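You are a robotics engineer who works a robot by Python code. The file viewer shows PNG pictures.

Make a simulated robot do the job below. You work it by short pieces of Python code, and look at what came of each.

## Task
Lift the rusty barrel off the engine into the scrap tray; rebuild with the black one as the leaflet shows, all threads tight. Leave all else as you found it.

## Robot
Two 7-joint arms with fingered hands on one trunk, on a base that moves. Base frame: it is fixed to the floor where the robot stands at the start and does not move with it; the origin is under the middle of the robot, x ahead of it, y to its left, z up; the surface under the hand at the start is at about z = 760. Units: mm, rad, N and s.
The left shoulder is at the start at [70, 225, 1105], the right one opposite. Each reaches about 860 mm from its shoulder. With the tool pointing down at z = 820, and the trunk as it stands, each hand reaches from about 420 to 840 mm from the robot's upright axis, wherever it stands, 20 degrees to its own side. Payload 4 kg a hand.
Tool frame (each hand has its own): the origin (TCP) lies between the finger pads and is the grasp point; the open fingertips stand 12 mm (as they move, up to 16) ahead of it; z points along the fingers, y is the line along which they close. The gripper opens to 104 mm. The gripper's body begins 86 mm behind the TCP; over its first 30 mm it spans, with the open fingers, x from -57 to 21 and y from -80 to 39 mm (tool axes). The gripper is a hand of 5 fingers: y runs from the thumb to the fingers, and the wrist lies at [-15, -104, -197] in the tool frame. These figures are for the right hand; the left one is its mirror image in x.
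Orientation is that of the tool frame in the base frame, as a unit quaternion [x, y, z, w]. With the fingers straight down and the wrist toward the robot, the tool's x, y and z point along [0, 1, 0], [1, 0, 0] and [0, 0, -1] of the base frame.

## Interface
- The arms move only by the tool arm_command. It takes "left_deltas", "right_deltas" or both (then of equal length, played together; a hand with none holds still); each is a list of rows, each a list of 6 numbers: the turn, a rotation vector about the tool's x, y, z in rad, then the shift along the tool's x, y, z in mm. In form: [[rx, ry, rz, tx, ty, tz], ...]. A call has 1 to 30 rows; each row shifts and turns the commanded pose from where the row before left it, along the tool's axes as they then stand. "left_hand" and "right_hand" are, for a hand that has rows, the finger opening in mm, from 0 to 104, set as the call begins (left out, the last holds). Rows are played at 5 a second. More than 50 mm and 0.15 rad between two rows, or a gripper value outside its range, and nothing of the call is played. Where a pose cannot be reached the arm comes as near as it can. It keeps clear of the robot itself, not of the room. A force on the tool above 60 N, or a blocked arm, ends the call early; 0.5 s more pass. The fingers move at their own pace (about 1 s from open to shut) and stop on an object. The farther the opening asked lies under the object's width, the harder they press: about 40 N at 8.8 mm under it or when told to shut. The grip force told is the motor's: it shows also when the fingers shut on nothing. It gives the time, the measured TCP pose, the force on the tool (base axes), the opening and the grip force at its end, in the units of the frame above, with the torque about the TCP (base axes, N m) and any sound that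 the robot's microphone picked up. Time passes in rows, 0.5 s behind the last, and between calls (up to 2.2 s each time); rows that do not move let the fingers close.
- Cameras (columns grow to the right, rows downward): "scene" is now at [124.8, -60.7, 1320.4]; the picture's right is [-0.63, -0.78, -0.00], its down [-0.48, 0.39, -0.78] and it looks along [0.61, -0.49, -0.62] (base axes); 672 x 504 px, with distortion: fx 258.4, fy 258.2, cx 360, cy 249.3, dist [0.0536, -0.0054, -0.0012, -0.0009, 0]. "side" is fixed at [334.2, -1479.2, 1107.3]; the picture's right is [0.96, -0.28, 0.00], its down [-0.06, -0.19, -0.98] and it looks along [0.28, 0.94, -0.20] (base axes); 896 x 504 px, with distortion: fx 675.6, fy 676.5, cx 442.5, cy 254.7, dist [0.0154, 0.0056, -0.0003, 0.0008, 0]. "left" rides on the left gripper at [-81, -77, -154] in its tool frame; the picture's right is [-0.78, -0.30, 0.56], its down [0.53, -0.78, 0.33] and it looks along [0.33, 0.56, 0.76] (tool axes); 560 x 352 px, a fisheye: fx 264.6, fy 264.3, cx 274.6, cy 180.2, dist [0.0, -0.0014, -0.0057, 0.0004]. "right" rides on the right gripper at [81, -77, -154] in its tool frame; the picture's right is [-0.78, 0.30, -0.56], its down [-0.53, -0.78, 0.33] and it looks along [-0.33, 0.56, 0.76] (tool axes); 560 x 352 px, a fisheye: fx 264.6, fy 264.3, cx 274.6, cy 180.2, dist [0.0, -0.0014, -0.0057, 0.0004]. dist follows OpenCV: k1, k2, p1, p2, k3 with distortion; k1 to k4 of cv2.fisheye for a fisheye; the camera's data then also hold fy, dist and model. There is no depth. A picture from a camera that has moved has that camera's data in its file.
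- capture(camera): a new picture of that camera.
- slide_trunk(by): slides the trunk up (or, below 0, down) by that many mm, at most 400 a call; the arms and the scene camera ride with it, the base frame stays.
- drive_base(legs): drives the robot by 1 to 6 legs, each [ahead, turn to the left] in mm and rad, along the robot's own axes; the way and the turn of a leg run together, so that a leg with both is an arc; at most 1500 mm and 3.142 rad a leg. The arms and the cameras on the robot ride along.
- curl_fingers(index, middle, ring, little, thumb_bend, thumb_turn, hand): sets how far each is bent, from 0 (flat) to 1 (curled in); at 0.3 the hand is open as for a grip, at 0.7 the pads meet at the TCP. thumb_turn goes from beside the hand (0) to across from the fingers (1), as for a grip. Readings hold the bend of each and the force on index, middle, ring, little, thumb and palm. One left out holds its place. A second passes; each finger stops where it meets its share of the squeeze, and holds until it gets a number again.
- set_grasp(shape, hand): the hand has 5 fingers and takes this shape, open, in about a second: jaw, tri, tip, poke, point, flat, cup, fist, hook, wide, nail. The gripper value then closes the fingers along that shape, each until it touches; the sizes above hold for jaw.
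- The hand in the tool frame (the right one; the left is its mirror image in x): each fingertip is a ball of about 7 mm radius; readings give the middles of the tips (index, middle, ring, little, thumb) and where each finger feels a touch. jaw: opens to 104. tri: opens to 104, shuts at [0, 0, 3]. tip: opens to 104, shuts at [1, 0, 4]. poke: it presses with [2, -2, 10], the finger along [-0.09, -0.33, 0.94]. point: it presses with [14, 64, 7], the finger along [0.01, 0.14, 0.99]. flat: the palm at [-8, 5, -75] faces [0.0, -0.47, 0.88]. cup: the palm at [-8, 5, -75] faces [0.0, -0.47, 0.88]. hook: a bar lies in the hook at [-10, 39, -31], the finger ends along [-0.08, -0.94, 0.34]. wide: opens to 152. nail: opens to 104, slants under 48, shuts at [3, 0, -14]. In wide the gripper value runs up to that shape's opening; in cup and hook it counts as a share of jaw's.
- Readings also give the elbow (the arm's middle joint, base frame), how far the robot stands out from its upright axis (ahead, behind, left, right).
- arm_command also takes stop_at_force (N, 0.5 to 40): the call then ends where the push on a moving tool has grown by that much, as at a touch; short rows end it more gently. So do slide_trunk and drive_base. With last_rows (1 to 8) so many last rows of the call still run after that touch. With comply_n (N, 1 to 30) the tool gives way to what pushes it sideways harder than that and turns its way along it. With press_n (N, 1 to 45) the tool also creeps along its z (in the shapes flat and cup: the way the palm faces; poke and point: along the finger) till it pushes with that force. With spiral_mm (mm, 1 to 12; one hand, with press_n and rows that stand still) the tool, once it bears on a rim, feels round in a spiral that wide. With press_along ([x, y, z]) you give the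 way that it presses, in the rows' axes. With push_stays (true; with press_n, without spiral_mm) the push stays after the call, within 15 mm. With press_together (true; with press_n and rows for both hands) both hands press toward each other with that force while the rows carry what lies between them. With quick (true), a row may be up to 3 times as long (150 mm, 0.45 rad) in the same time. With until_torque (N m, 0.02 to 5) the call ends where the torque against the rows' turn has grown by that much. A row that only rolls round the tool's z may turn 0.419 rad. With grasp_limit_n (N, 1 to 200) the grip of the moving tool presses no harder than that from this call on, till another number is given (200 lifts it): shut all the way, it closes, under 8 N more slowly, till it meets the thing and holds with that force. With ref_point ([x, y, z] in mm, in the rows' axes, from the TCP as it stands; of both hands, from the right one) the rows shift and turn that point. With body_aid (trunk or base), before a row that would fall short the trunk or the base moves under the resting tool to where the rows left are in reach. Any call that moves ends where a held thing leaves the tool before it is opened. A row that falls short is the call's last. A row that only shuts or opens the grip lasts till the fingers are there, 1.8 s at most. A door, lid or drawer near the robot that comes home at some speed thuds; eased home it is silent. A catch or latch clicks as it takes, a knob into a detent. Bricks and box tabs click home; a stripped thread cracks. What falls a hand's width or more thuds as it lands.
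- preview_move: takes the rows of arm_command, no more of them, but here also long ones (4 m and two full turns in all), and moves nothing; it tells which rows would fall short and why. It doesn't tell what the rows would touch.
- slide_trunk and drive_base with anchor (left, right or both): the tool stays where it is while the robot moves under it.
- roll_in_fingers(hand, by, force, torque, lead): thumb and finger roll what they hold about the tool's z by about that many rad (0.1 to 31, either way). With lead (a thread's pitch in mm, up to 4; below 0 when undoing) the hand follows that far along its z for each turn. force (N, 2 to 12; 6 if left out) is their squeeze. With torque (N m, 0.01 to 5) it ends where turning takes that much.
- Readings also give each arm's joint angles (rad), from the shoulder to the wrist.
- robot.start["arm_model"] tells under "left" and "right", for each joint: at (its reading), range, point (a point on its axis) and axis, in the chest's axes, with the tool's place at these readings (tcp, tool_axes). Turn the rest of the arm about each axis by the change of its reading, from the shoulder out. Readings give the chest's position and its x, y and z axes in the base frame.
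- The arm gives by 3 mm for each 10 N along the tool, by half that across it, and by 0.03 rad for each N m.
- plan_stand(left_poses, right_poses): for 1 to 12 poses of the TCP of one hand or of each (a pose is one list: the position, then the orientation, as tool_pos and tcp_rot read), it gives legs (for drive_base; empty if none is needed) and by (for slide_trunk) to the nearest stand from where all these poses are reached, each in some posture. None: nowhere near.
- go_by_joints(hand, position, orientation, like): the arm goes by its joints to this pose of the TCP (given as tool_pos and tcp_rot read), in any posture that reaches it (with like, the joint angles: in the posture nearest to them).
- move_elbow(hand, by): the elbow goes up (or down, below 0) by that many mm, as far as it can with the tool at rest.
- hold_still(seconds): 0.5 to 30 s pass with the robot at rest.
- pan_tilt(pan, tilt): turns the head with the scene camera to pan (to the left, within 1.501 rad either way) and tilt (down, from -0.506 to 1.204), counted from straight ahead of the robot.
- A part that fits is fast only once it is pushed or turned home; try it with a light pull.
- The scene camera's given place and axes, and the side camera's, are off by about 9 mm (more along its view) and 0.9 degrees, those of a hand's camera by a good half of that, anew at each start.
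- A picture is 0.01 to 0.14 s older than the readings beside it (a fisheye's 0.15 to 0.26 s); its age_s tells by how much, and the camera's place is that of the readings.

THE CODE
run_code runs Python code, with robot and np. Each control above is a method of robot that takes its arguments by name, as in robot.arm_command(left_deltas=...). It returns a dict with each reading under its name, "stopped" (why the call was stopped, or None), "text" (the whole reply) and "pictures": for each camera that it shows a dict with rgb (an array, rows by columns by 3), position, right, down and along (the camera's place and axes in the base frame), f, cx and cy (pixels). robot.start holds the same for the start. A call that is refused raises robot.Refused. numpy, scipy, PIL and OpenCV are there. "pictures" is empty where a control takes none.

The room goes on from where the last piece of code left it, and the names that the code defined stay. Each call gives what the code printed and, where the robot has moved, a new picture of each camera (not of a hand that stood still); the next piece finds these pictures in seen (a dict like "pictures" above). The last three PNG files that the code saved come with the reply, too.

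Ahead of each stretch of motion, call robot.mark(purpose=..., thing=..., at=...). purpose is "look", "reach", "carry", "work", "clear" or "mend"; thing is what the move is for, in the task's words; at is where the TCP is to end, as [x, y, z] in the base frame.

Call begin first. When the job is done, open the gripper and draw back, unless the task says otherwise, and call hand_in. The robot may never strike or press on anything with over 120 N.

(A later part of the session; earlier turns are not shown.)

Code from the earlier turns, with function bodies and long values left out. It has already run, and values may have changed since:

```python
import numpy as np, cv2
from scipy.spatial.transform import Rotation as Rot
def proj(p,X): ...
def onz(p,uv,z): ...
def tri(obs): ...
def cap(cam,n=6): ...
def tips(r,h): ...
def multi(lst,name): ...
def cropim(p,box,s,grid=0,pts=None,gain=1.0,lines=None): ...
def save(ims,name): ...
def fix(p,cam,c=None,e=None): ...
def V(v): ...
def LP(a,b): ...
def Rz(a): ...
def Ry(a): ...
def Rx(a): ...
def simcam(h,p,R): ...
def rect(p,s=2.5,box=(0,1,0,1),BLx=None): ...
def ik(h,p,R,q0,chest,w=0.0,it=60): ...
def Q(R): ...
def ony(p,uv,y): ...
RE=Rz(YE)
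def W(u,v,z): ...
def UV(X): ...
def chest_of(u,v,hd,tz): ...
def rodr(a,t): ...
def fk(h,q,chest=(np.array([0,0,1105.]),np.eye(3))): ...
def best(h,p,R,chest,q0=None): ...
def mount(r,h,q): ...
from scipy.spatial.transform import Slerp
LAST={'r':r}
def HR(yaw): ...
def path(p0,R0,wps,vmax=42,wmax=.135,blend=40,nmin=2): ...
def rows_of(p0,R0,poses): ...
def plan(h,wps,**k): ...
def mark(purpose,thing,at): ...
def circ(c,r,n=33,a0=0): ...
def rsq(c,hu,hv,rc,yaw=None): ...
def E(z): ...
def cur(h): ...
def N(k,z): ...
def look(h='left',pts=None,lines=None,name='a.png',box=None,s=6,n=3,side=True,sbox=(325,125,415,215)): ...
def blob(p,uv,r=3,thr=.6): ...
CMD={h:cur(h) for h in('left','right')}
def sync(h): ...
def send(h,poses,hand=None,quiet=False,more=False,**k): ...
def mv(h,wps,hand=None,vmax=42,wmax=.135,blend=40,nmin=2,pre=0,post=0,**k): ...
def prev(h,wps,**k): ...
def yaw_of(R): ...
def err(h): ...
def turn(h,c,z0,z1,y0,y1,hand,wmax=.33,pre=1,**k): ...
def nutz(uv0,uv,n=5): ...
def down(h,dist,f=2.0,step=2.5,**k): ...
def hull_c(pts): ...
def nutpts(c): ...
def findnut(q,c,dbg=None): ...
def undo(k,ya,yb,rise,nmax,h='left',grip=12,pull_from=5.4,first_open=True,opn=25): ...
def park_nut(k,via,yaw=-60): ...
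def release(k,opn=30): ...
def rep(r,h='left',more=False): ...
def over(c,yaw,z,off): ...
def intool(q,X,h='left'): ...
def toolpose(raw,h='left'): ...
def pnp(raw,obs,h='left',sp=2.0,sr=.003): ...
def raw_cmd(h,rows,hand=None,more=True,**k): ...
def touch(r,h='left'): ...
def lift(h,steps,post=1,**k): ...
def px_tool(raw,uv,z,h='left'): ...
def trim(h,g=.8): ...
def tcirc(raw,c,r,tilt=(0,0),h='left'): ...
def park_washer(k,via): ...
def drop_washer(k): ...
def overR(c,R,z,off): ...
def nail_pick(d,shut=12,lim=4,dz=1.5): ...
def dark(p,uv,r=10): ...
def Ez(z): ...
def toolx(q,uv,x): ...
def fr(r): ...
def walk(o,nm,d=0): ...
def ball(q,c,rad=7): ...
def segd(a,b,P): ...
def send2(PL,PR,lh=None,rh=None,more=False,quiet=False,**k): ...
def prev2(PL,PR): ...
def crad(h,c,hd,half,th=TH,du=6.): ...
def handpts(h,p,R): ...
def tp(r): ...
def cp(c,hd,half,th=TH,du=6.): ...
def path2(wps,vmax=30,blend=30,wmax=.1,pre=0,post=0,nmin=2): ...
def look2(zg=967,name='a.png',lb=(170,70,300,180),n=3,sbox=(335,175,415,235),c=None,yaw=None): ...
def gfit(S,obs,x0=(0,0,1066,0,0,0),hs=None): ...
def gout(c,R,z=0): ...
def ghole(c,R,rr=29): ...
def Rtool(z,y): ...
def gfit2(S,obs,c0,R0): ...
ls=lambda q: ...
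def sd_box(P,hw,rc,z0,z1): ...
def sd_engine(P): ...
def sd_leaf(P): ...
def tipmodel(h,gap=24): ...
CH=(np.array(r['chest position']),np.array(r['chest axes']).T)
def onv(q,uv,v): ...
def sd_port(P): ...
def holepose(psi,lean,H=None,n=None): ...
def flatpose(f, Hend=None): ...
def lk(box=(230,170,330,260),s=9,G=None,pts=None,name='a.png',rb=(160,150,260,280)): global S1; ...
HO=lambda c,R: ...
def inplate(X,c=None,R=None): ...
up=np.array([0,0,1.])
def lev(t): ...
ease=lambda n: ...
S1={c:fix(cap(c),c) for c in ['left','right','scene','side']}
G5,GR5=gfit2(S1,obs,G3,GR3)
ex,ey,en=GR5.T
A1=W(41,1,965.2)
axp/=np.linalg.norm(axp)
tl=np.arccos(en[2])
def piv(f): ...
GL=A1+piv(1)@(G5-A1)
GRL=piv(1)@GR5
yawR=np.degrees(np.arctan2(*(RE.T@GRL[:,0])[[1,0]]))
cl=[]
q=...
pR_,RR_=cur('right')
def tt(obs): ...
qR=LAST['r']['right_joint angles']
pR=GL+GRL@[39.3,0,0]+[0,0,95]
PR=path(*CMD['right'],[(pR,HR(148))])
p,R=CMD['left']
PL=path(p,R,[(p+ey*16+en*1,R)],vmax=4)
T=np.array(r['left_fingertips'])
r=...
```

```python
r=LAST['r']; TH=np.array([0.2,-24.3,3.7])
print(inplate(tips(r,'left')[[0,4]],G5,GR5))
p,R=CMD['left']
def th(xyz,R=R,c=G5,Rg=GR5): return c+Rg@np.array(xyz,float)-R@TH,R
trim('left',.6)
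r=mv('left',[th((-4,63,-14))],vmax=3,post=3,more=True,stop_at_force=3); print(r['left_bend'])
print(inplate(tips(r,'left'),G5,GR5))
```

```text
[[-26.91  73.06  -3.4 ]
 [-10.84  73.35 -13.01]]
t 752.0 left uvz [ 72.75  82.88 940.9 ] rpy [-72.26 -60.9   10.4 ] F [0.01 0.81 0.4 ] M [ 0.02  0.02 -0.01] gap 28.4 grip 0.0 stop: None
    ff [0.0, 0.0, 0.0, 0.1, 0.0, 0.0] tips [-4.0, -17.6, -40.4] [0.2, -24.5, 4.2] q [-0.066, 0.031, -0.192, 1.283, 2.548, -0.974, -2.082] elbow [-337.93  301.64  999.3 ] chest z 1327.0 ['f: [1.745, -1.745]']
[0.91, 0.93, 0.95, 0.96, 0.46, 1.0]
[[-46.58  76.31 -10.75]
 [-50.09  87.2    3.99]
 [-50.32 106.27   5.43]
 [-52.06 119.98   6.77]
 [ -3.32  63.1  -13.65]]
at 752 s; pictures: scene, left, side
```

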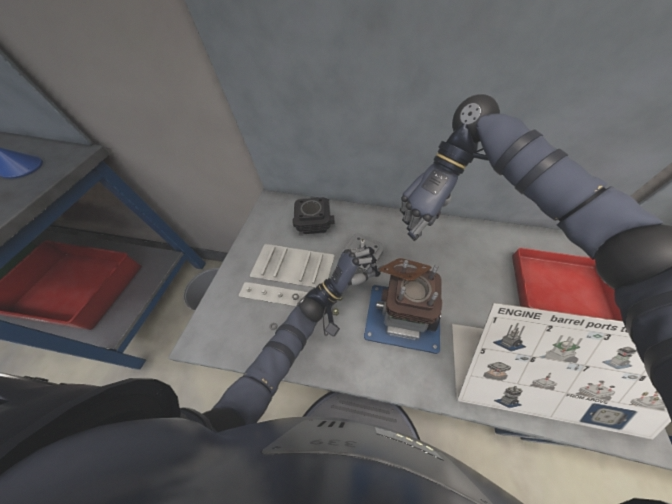

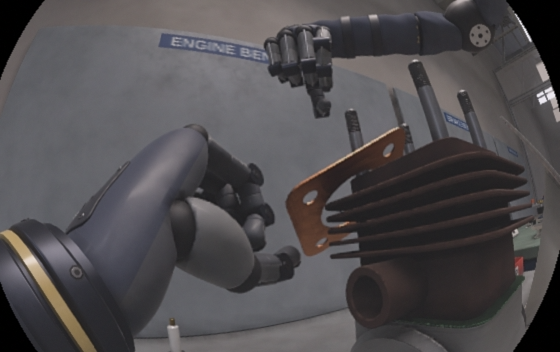

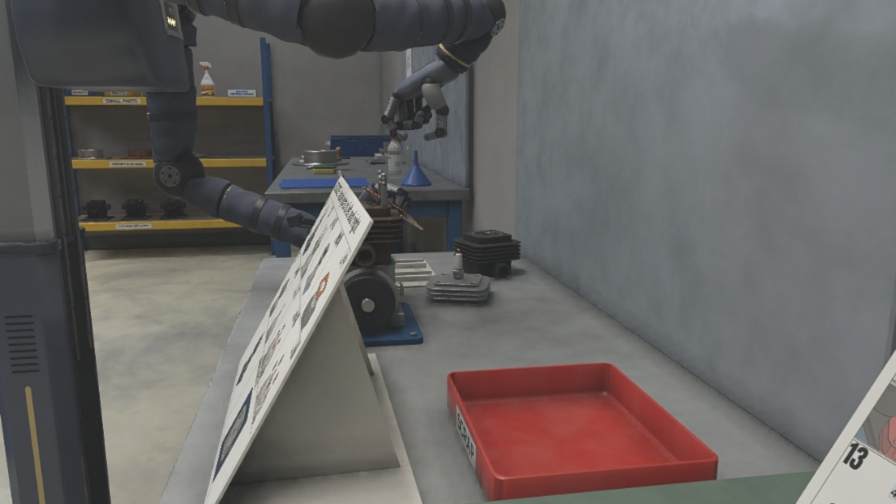

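```python
p,R=CMD['left']
R1=Rot.from_rotvec(en*np.radians(-30)).as_matrix()@R
print(GR5.T@R1, RE.T@R1)
ML=tipmodel('left',34); ML[0]=[-4,-16,-46,7]; ML[1]=[-4,0,-30,9]; ML[2]=[-4,22,-35,10]
def clr(P,Rr,M=ML):
    X=P+M[:,:3]@Rr.T; return X,(sd_engine(X)-M[:,3]),(X[:,2]-M[:,3]).min()
P1,_=th((8,42,-12),R1); X,d,zm=clr(P1,R1); print(np.round(d),zm); print(np.round(inplate(X,G5,GR5))[:14])
# level pose of the hand: y about upright, nose up a little
hd=np.radians(-82); zz=RE@np.array([np.cos(hd),np.sin(hd),0]); R2=np.c_[np.cross(up,zz),up,zz]@Rx(6)
print(np.degrees(Rot.from_matrix(R1.T@R2).magnitude()))
sl2=Slerp([0,1],Rot.from_matrix([R1,R2]))
def arc(f,h=-8.3):
    Rr=sl2(f).as_matrix(); c=A1+piv(f)@(G5-A1); return th((8,42,h),Rr,c,piv(f)@GR5)
for f in (0,.5,1):
    P,Rr=arc(f); X,d,zm=clr(P,Rr); print(f,UV(P),d.min(),zm,UV(X[16]),UV(X[17]))
ps=path(p,R,[th((0,60,-13),R1),(P1,R1)])+[arc(f) for f in np.linspace(0,1,7)]
print(robot.preview_move(left_deltas=rows_of(*CMD['left'],ps))['text'][:300])
q=np.array(LAST['r']['left_joint angles'])
for P,Rr in ps: q,e1,e2,pts=ik('left',P,Rr,q,CH)
print(q,UV(pts[3]))
```

```text
[[ 0.78 -0.22  0.58]
 [ 0.58 -0.08 -0.81]
 [ 0.22  0.97  0.07]] [[ 0.92  0.38  0.14]
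 [ 0.06  0.21 -0.98]
 [-0.39  0.9   0.16]]
[ 41.  31.  42.  76.  53.  66.  79.  69.  80.  99.   5.  12.  36.  63.  76. 112. 148. 111. 134.] 774.5522151727007
[[-26.  79.  -8.]
 [-20.  65.   8.]
 [-28.  67.  29.]
 [-56.  97.  36.]
 [-19.  76.  40.]
 [ -7.  90.  42.]
 [  0. 105.  39.]
 [-15. 108.   9.]
 [ -8. 121.   9.]
 [-15. 131.  40.]
 [  7.  43. -12.]
 [ -6.  60. -21.]
 [-27.  85. -25.]
 [-51. 108. -25.]]
28.15647717744676
0 [ 77.03  63.36 947.84] 6.77617639507617 777.521409600337 [ 24.25 235.28 815.52] [-47.59 192.65 884.92]
0.5 [ 82.64  62.25 964.64] 16.553004329228465 815.8418264494113 [ 51.64 253.59 853.84] [-30.86 201.15 901.15]
1 [ 83.04  59.61 982.48] 22.13387982366168 861.6456731942435 [ 69.12 266.48 899.65] [-19.61 207.97 922.  ]
every row is in reach
left fingertips at the last pose, as now bent (base frame): [[604.0, -300.0, 969.0], [616.0, -294.0, 983.0], [633.0, -285.0, 981.0], [645.0, -278.0, 981.0], [610.0, -342.0, 958.0]]
[ 0.35  0.13 -0.37  0.92  2.46 -1.45 -2.07] [-208.39  329.14 1024.27]
at 752 s; pictures: scene, side
```

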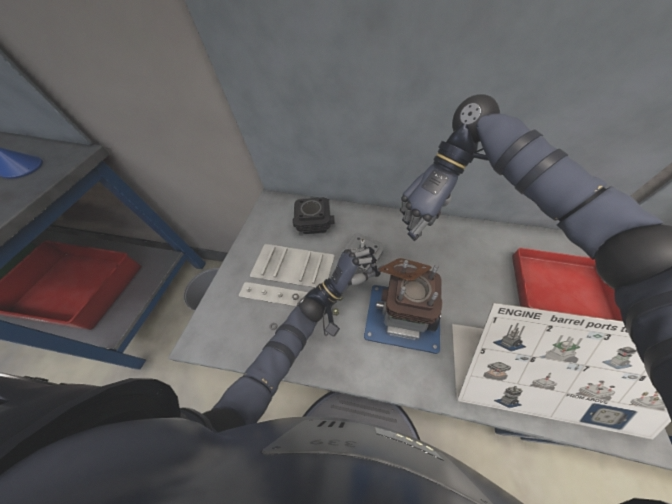

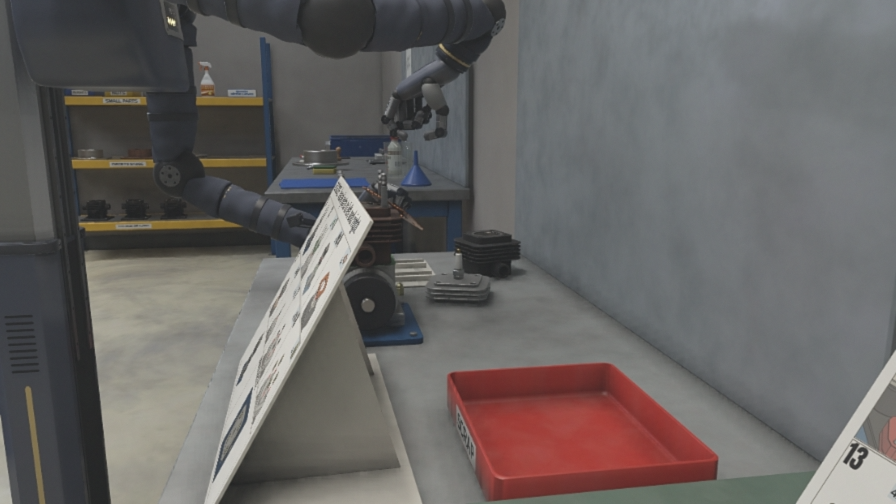

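```python
R1=Rot.from_rotvec(en*np.radians(-30)).as_matrix()@R@Rx(15)
R2=np.c_[np.cross(up,zz),up,zz]@Rx(7); sl2=Slerp([0,1],Rot.from_matrix([R1,R2]))
P1,_=th((8,42,-12.5),R1); X,d,zm=clr(P1,R1); print(np.round(d),zm); print(np.round(inplate(X,G5,GR5))[[0,1,2,10,11,12]])
wps=[th((2,62,-14),R1),(P1,R1)]
ps=path(p,R,wps[:1],wmax=.1)
print([round(clr(*x)[2]) for x in ps])
assert min(clr(*x)[2] for x in ps)>805
r=send('left',ps+[ps[-1]],more=True); print(r['left_bend'],inplate(tips(r,'left')[[0,4]],G5,GR5))
T=inplate(tips(r,'left')[[0,4]],G5,GR5)
if T[1,2]<-11 and not r['stopped']:
    trim('left',.6)
    r=mv('left',[(P1,R1)],vmax=4.5,post=2,stop_at_force=2.5,more=True); print(inplate(tips(r,'left')[[0,4]],G5,GR5),touch(r))
lk(box=(240,130,420,280),s=5,G=(G5,GR5),rb=(160,140,300,280))
```

```text
[ 41.  28.  38.  72.  49.  62.  75.  69.  81.  96.   5.  14.  40.  67.  80. 117. 169. 124. 144.] 821.2888668745337
[[-27.  75.   4.]
 [-18.  58.  16.]
 [-22.  56.  38.]
 [  7.  43. -12.]
 [ -8.  61. -15.]
 [-30.  84. -11.]]
[829, 826, 823, 820, 817, 815, 814]
t 754.0 left uvz [ 77.02  75.2  936.8 ] rpy [-81.11 -60.05 -11.94] F [ 0.41 -0.06 -0.7 ] M [ 0.05 -0.   -0.02] gap 48.7 grip 0.0 stop: None
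    ff [0.1, 0.0, 0.0, 0.0, 0.0, 0.0] tips [-5.1, -6.1, -56.9] [0.2, -24.5, 4.2] q [0.33, 0.127, -0.389, 0.777, 2.546, -1.429, -1.806] elbow [-212.54  329.56 1022.2 ] chest z 1325.3 ['f: [0.349, -4.538]']
[1.0, 0.93, 0.95, 0.96, 0.46, 1.0] [[-40.66  99.59  11.6 ]
 [  2.44  61.31 -16.28]]
t 756.0 left uvz [ 75.37  57.31 946.2 ] rpy [-81.11 -60.05 -11.94] F [ 0.36 -0.56 -0.3 ] M [-0.01  0.01  0.02] gap 49.2 grip 0.0 stop: None
    ff [0.1, 0.0, 0.0, 0.1, 0.0, 0.1] tips [-4.7, -4.8, -57.9] [0.2, -24.5, 4.2] q [0.305, 0.108, -0.391, 0.841, 2.529, -1.375, -1.796] elbow [-219.2  324.3 1018.4] chest z 1325.3 ['f: [0.524, -4.712]']
[[-36.02  80.97  17.08]
 [  7.47  42.07 -12.32]] []
at 756 s; pictures: scene, left, side, a.png
```

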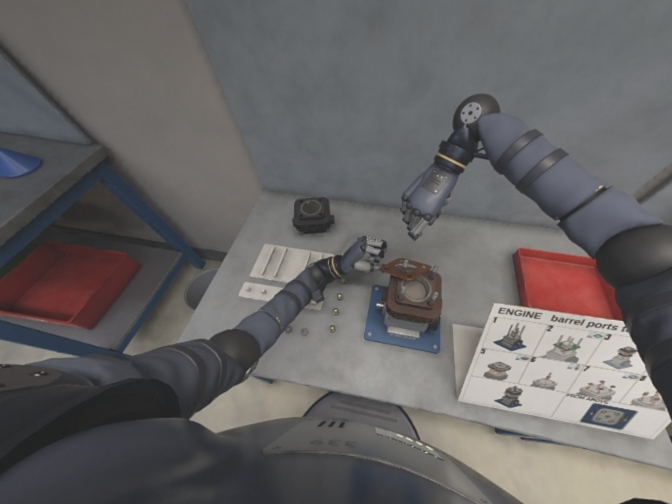

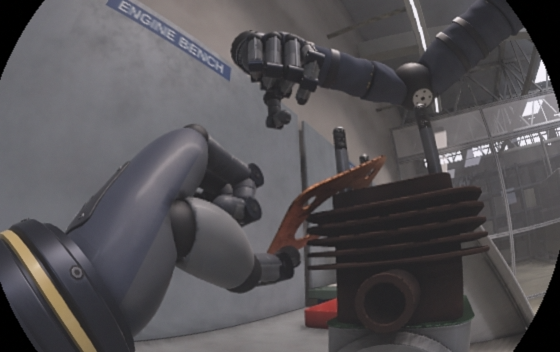

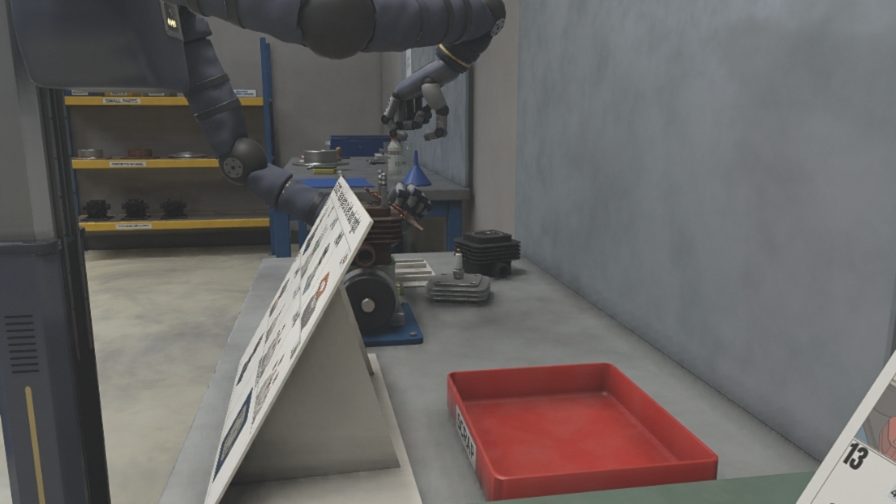

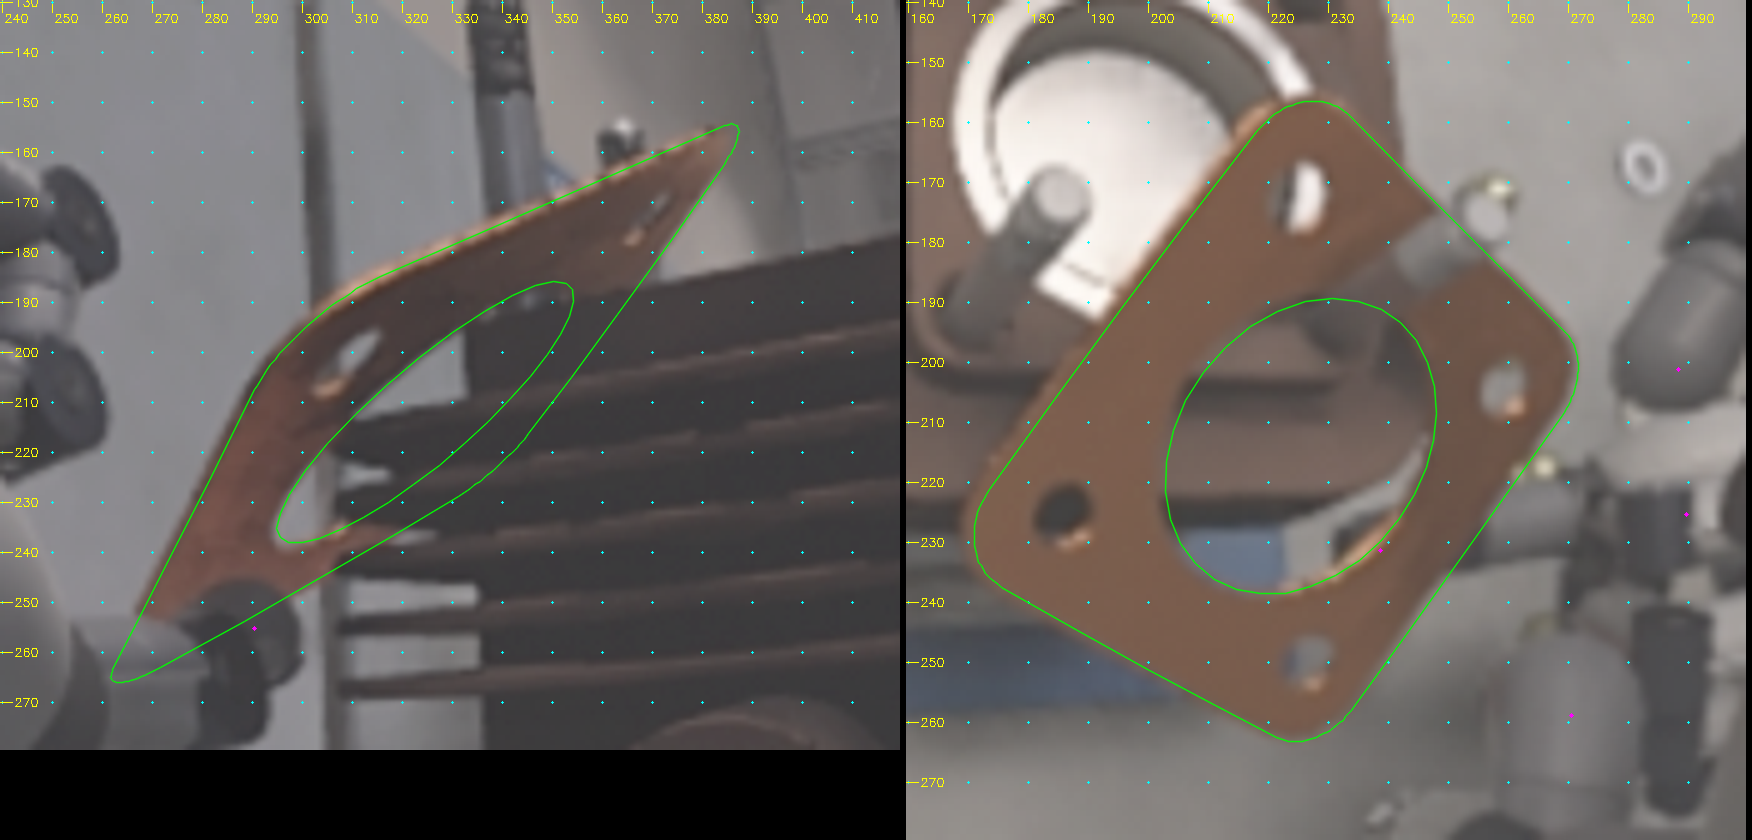

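```python
def arc(f,h=-8.3):
    Rr=sl2(f).as_matrix(); c=A1+piv(f)@(G5-A1); return th((8,41,h),Rr,c,piv(f)@GR5)
ps=[arc(0,-11),arc(0,-9)]+[arc(f) for f in (.02,.06,.12,.19,.26,.33,.38,.4,.4,.4)]
r=send('left',ps,stop_at_force=4,more=True); print(touch(r))
f=.4; Gf=(A1+piv(f)@(G5-A1),piv(f)@GR5)
print(inplate(tips(r,'left')[4],*Gf))
lk(box=(240,130,420,280),s=5,G=Gf,rb=(160,140,300,280))
```

```text
t 758.6 left uvz [ 81.35  56.97 962.6 ] rpy [-73.64 -68.99 -17.35] F [ 0.23  0.63 -0.3 ] M [ 0.   -0.01 -0.03] gap 49.0 grip 0.3 stop: None
    ff [0.0, 0.0, 0.0, 0.0, 0.2, 0.0] tips [-4.7, -4.8, -57.9] [0.5, -25.4, 3.5] q [0.326, 0.11, -0.372, 0.876, 2.487, -1.403, -1.897] elbow [-212.81  321.99 1019.4 ] chest z 1325.3 ['f: [1.222, -4.887]']
[]
[ 7.89 40.47 -8.97]
at 759 s; pictures: scene, left, side, a.png
```

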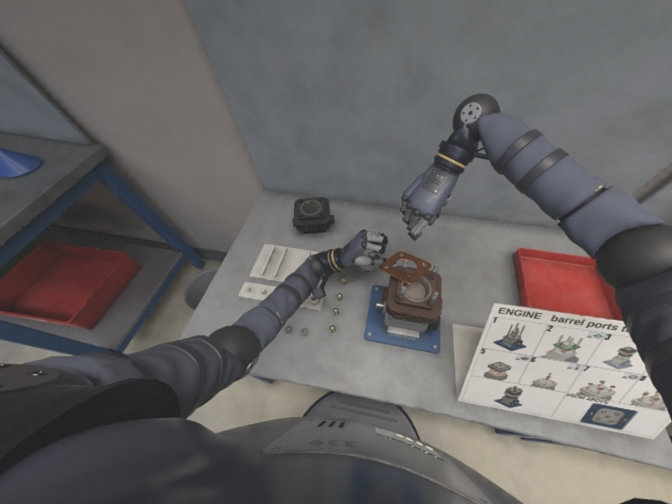

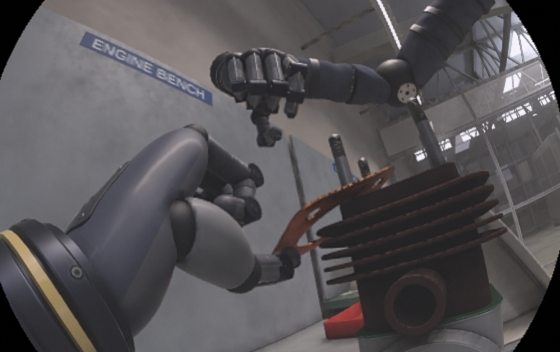

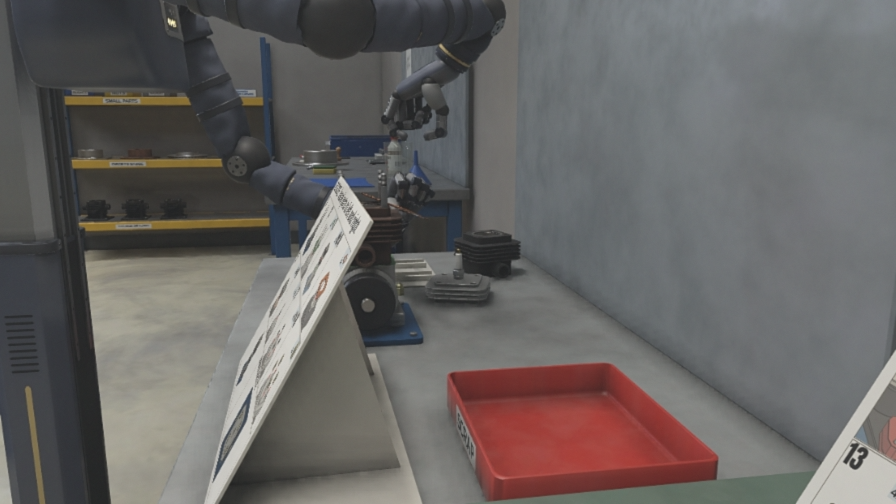

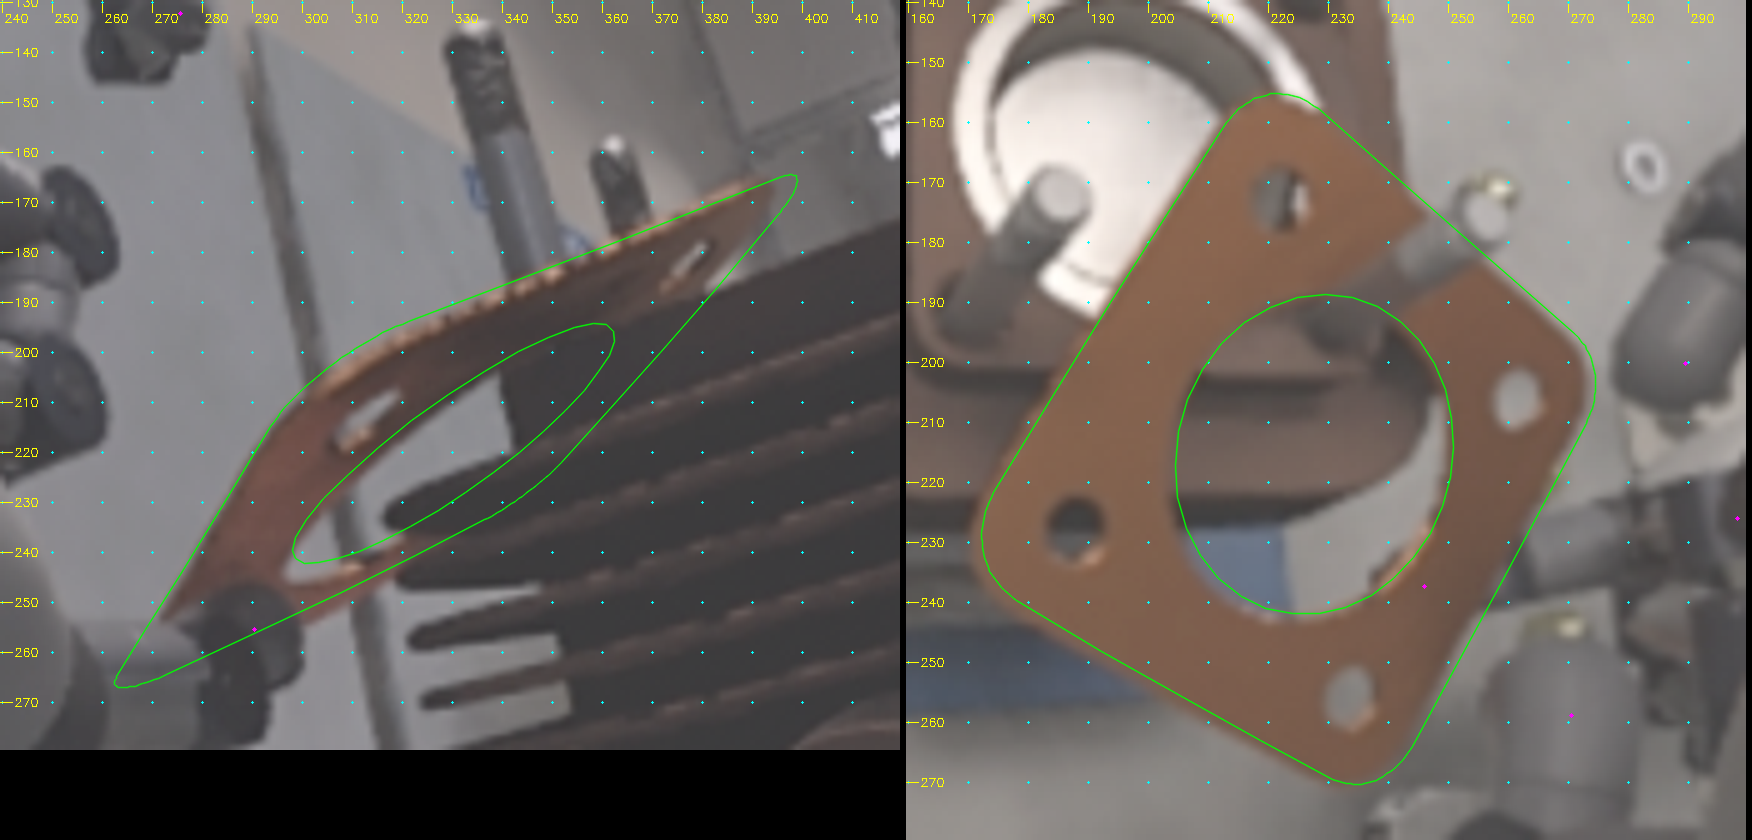

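```python
ps=[arc(f,-8.3+1.2*(f-.4)/.6) for f in .4+.6*ease(11)]; ps+=[ps[-1]]*2
r=send('left',ps,stop_at_force=4,more=True); print(touch(r))
Gf=(GL,GRL)
print(inplate(tips(r,'left')[4],*Gf),UV(tips(r,'left')[4]))
lk(box=(250,160,430,290),s=5,G=Gf,rb=(160,140,300,290))
```

```text
t 761.4 left uvz [ 82.84  58.04 984.9 ] rpy [-40.89 -80.55 -47.42] F [-0.07 -0.31 -0.3 ] M [ 0.02 -0.02  0.02] gap 49.1 grip 0.2 stop: None
    ff [0.0, 0.0, 0.1, 0.0, 0.0, 0.0] tips [-4.7, -4.8, -57.9] [0.5, -25.4, 3.5] q [0.337, 0.143, -0.389, 0.97, 2.463, -1.415, -2.051] elbow [-211.99  332.74 1022.5 ] chest z 1325.3 ['f: [1.222, -5.061]']
[]
[ 8.39 41.4  -6.97] [ 83.41  57.79 959.26]
at 763 s; pictures: scene, left, side, a.png
```

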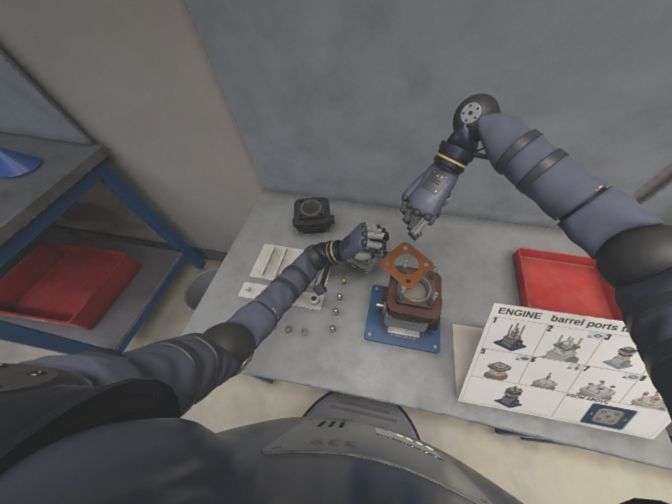

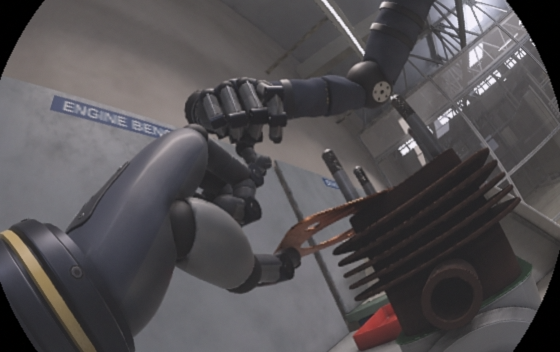

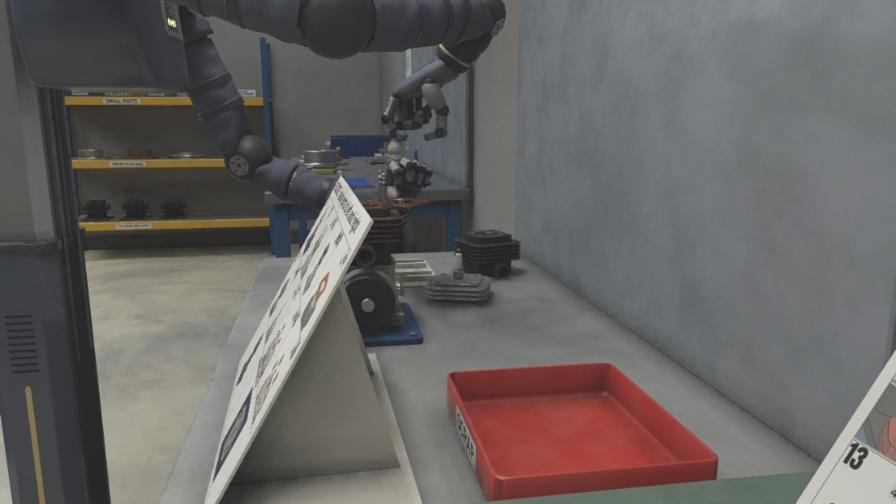

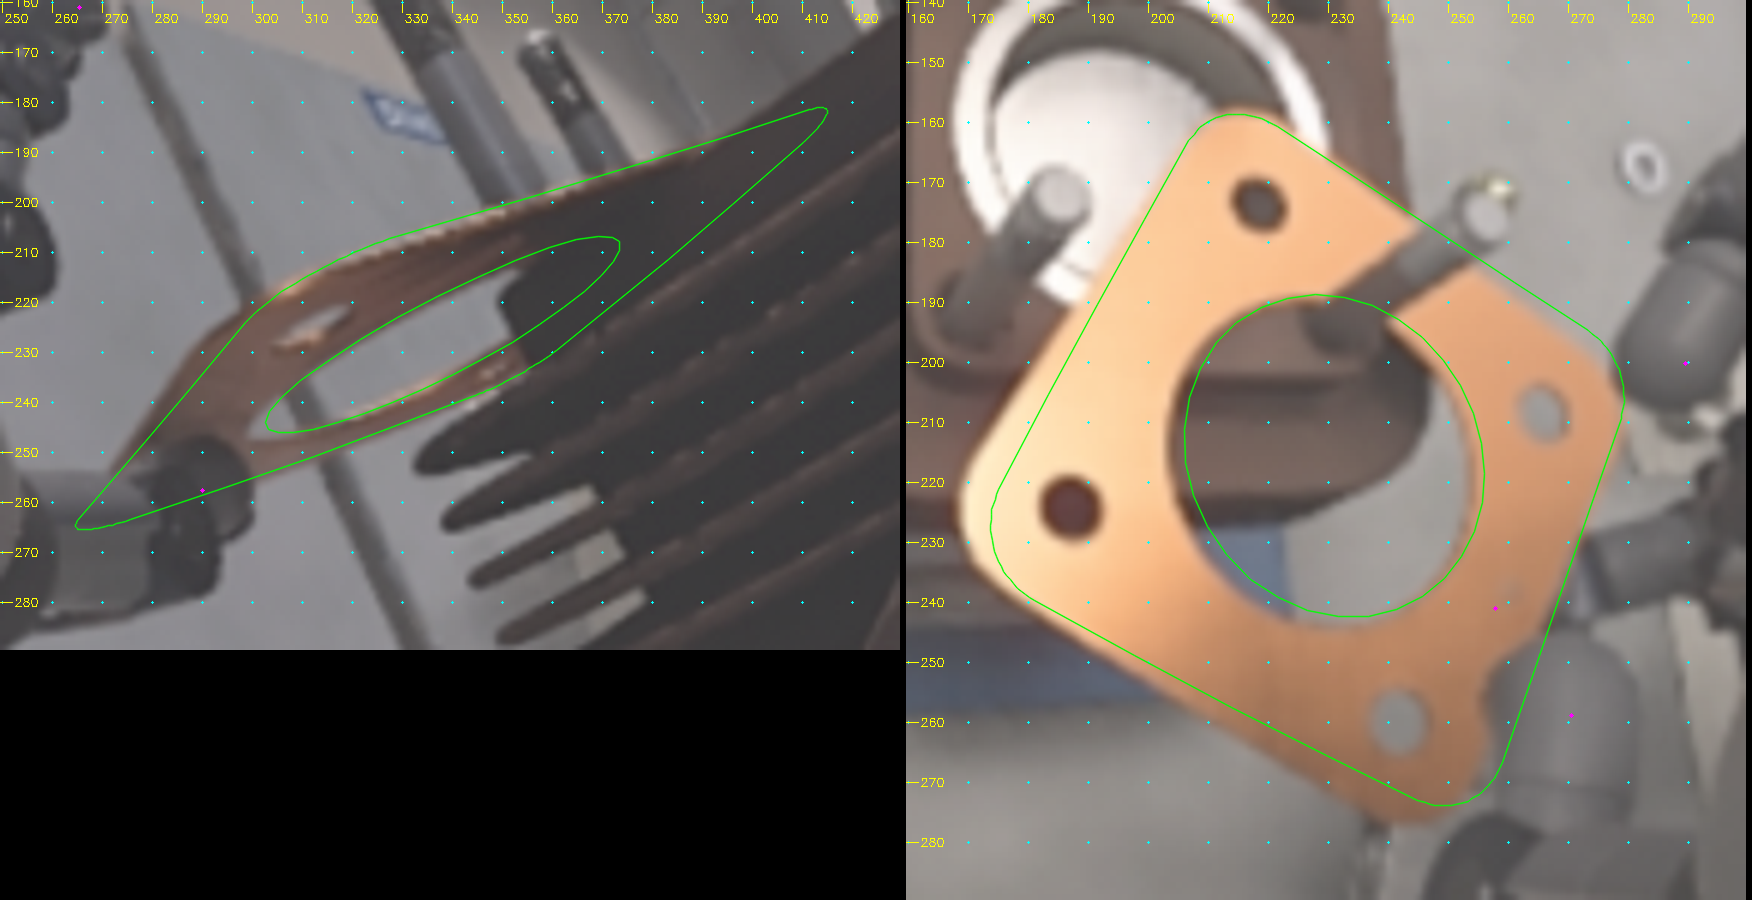

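```python
S1={c:fix(cap(c),c) for c in ['left','right','scene','side']}
save([cropim(S1['left'],(255,180,405,280),6,10,None,1.4),cropim(S1['right'],(160,145,290,290),6,10,None,1.0)],'a.png')
save([cropim(S1['scene'],(360,230,450,305),9,10,None,1.4),cropim(S1['side'],(350,165,440,235),9,10,None,1.4)],'b.png')
```

```text
at 764 s; pictures: a.png, b.png
```

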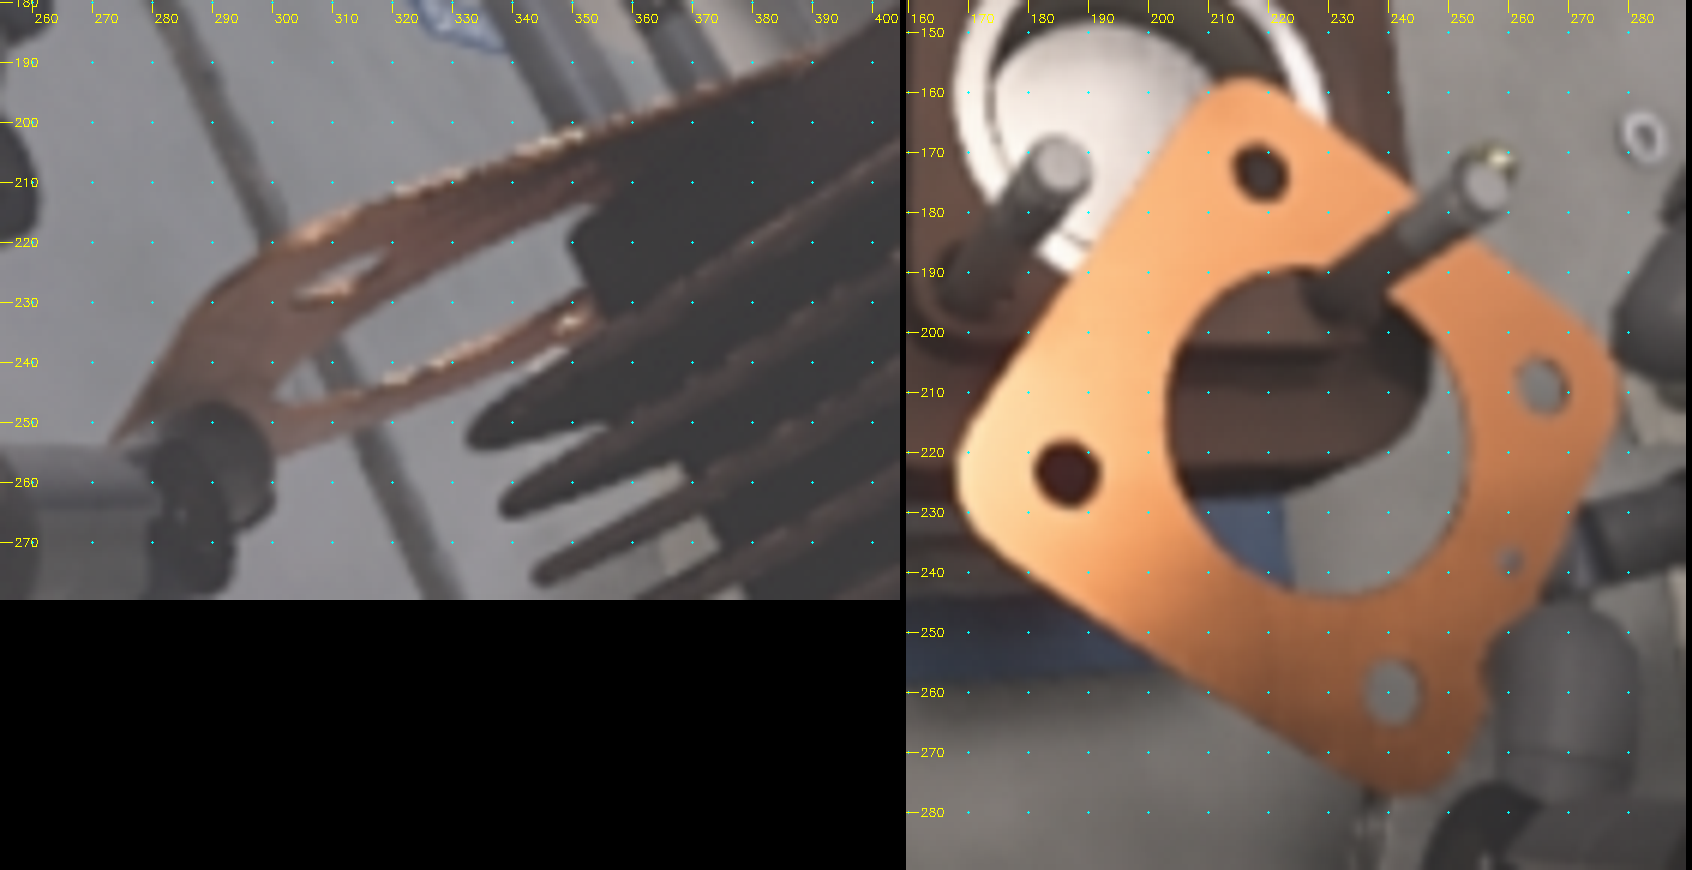

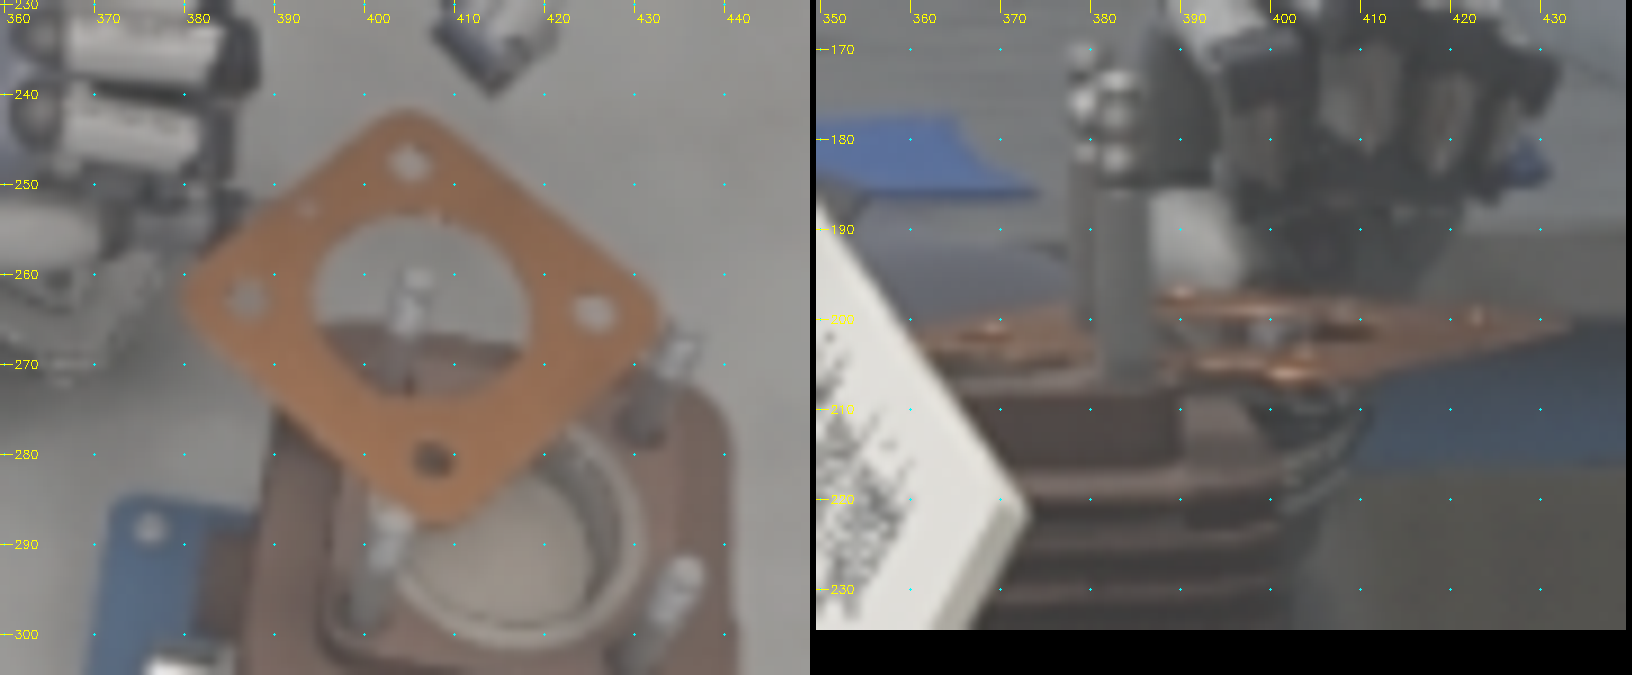

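```python
obs=[('right','NR',(218.6,173.5)),('right','FR',(186.5,223.5)),('right','FL',(240.8,260)),('right','NL',(265.6,209)),('left','NL',(311.5,226.5)),('scene','NL',(387,262.6)),('scene','NR',(407.6,280.5)),('scene','FR',(425.5,264.3)),('scene','FL',(405,247.6))]
G6,GR6=gfit2(S1,obs,GL,GRL)
print({k:UV(v) for k,v in HO(G6,GR6).items()}); print(RE.T@GR6)
for k,uv in (('NR',(218.6,173.5)),('FR',(186.5,223.5)),('FL',(240.8,260)),('NL',(265.6,209))): print(k,UV(onz(S1['right'],uv,966.5)))
print('stud top by right cam',UV(onz(S1['right'],(256.3,175.5),1019.5)),UV(onz(S1['right'],(185,172),1019.5)))
r=LAST['r']; print('thumb',inplate(tips(r,'left')[4],G6,GR6)); print('stud',inplate(W(32.5,32,966),G6,GR6))
MN=np.array([[2,20,-14,7],[2,36,-21,9],[3,46,-40,10],[7,32,-75,12],[-9,-4,-47,8],[-10,14,-34,9],[-10,32,-36,10],[-25,-7,-54,8],[-27,10,-38,9],[-28,28,-40,10],[-37,-8,-62,8],[-42,22,-48,10],[-45,25,-78,13],[2,-21,-15,7],[1,-43,-17,11],[-3,-42,-49,12],[10,-35,-85,17]],float)
p,R=CMD['left']; XL=p+ML[:,:3]@R.T
yaw6=np.degrees(np.arctan2(*(RE.T@GR6[:,0])[[1,0]])); print(yaw6)
for dy in (0,-10):
    Rr=HR(yaw6+180+dy); P=G6+GR6@[39.3,0,0]-Rr@np.array([2.3,0,-10.5]); X=P+MN[:,:3]@Rr.T
    print(UV(P),np.round(sd_engine(X)-MN[:,3]),(np.linalg.norm(X[:,None]-XL[None],axis=2)-MN[:,3][:,None]-ML[:,3][None]).min())
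```

```text
c [ 56.49  24.28 966.36] normal [ 0. -0.  1.] tilt 0.19089119650022823 rms 0.9869141257421228
   FL [121.11  31.87 966.14]
   FR [ 64.07 -40.34 966.33]
   NR [ -8.14  16.7  966.57]
   NL [ 48.9   88.91 966.39]
{'FL': array([102.98,  29.74, 966.2 ]), 'FR': array([ 61.94, -22.21, 966.34]), 'NR': array([  9.99,  18.83, 966.51]), 'NL': array([ 51.03,  70.77, 966.38])}
[[ 0.78  0.62  0.  ]
 [-0.62  0.78 -0.  ]
 [-0.   -0.    1.  ]]
NR [  8.5  17.2 966.5]
FR [ 61.73 -23.15 966.5 ]
FL [102.2   29.66 966.5 ]
NL [ 48.92  70.27 966.5 ]
stud top by right cam [  30.     30.15 1019.5 ] [  30.16  -36.82 1019.5 ]
thumb [ 0.38 43.   -7.01]
stud [-23.6   -8.81  -0.44]
-38.30618624521387
[ 88.75   1.73 955.76] [15. 12.  4. 16. 55. 36. 22. 66. 48. 37. 73. 52. 51. 41. 55. 71. 59.] 19.02981124033279
[ 89.04   1.45 955.76] [16. 15.  9. 17. 56. 38. 28. 69. 51. 44. 77. 60. 59. 39. 50. 68. 53.] 23.897539551233102
at 764 s; pictures: none, as the robot has not moved
```

```python
G6r=W(55.4,23.6,966.4); RN=HR(141.7); NO=np.array([2.3,0,-11.0])
PN=G6r+GR6@[39.3,0,0]-RN@NO
trim('right',.7)
r=mv('right',[(PN+[0,0,60],RN),(PN+[0,0,16],RN)],vmax=20,post=2,more=True); print(r['right_fingertips'])
print(RN.T@(cur('right')[0]-PN))
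def lkr(G,name='a.png',rb=(200,160,330,290),lb=(255,180,385,290),s=7):
    global S1
    r=LAST['r']; S1={c:fix(cap(c),c) for c in ['left','right']}; ims=[]
    for c,b in (('right',rb),('left',lb)):
        q=S1[c]; L=None if G is None else [proj(q,gout(*G)),proj(q,ghole(*G))]
        ims.append(cropim(q,b,s,10,proj(q,tips(r,'right')[[0,4]]),1.2,L))
    save(ims,name)
lkr((G6r,GR6))
```

```text
t 765.9 right uvz [ 89.59   1.44 969.4 ] rpy [  0.04  -0.16 141.84] F [-0.01 -0.81  0.2 ] M [-0.01  0.02 -0.01] gap 27.9 grip 0.1 stop: None
    ff [0.1, 0.1, 0.0, 0.1, 0.0, 0.1] tips [1.5, 22.6, -13.6] [2.2, -21.6, -15.3] q [1.066, 0.33, -1.182, 1.171, 1.696, -1.669, -1.709] elbow [ -59.29 -246.6  1178.3 ] chest z 1325.3 ['f: [3.142, -1.571]']
[[1.5, 22.6, -13.6], [-8.9, -4.5, -47.2], [-25.2, -6.8, -54.4], [-36.7, -7.2, -61.7], [2.2, -21.6, -15.3]]
cam/tcp differ [-2.19  0.41  2.47]
[ -0.26   0.58 -16.57]
at 767 s; pictures: scene, right, side, a.png
```

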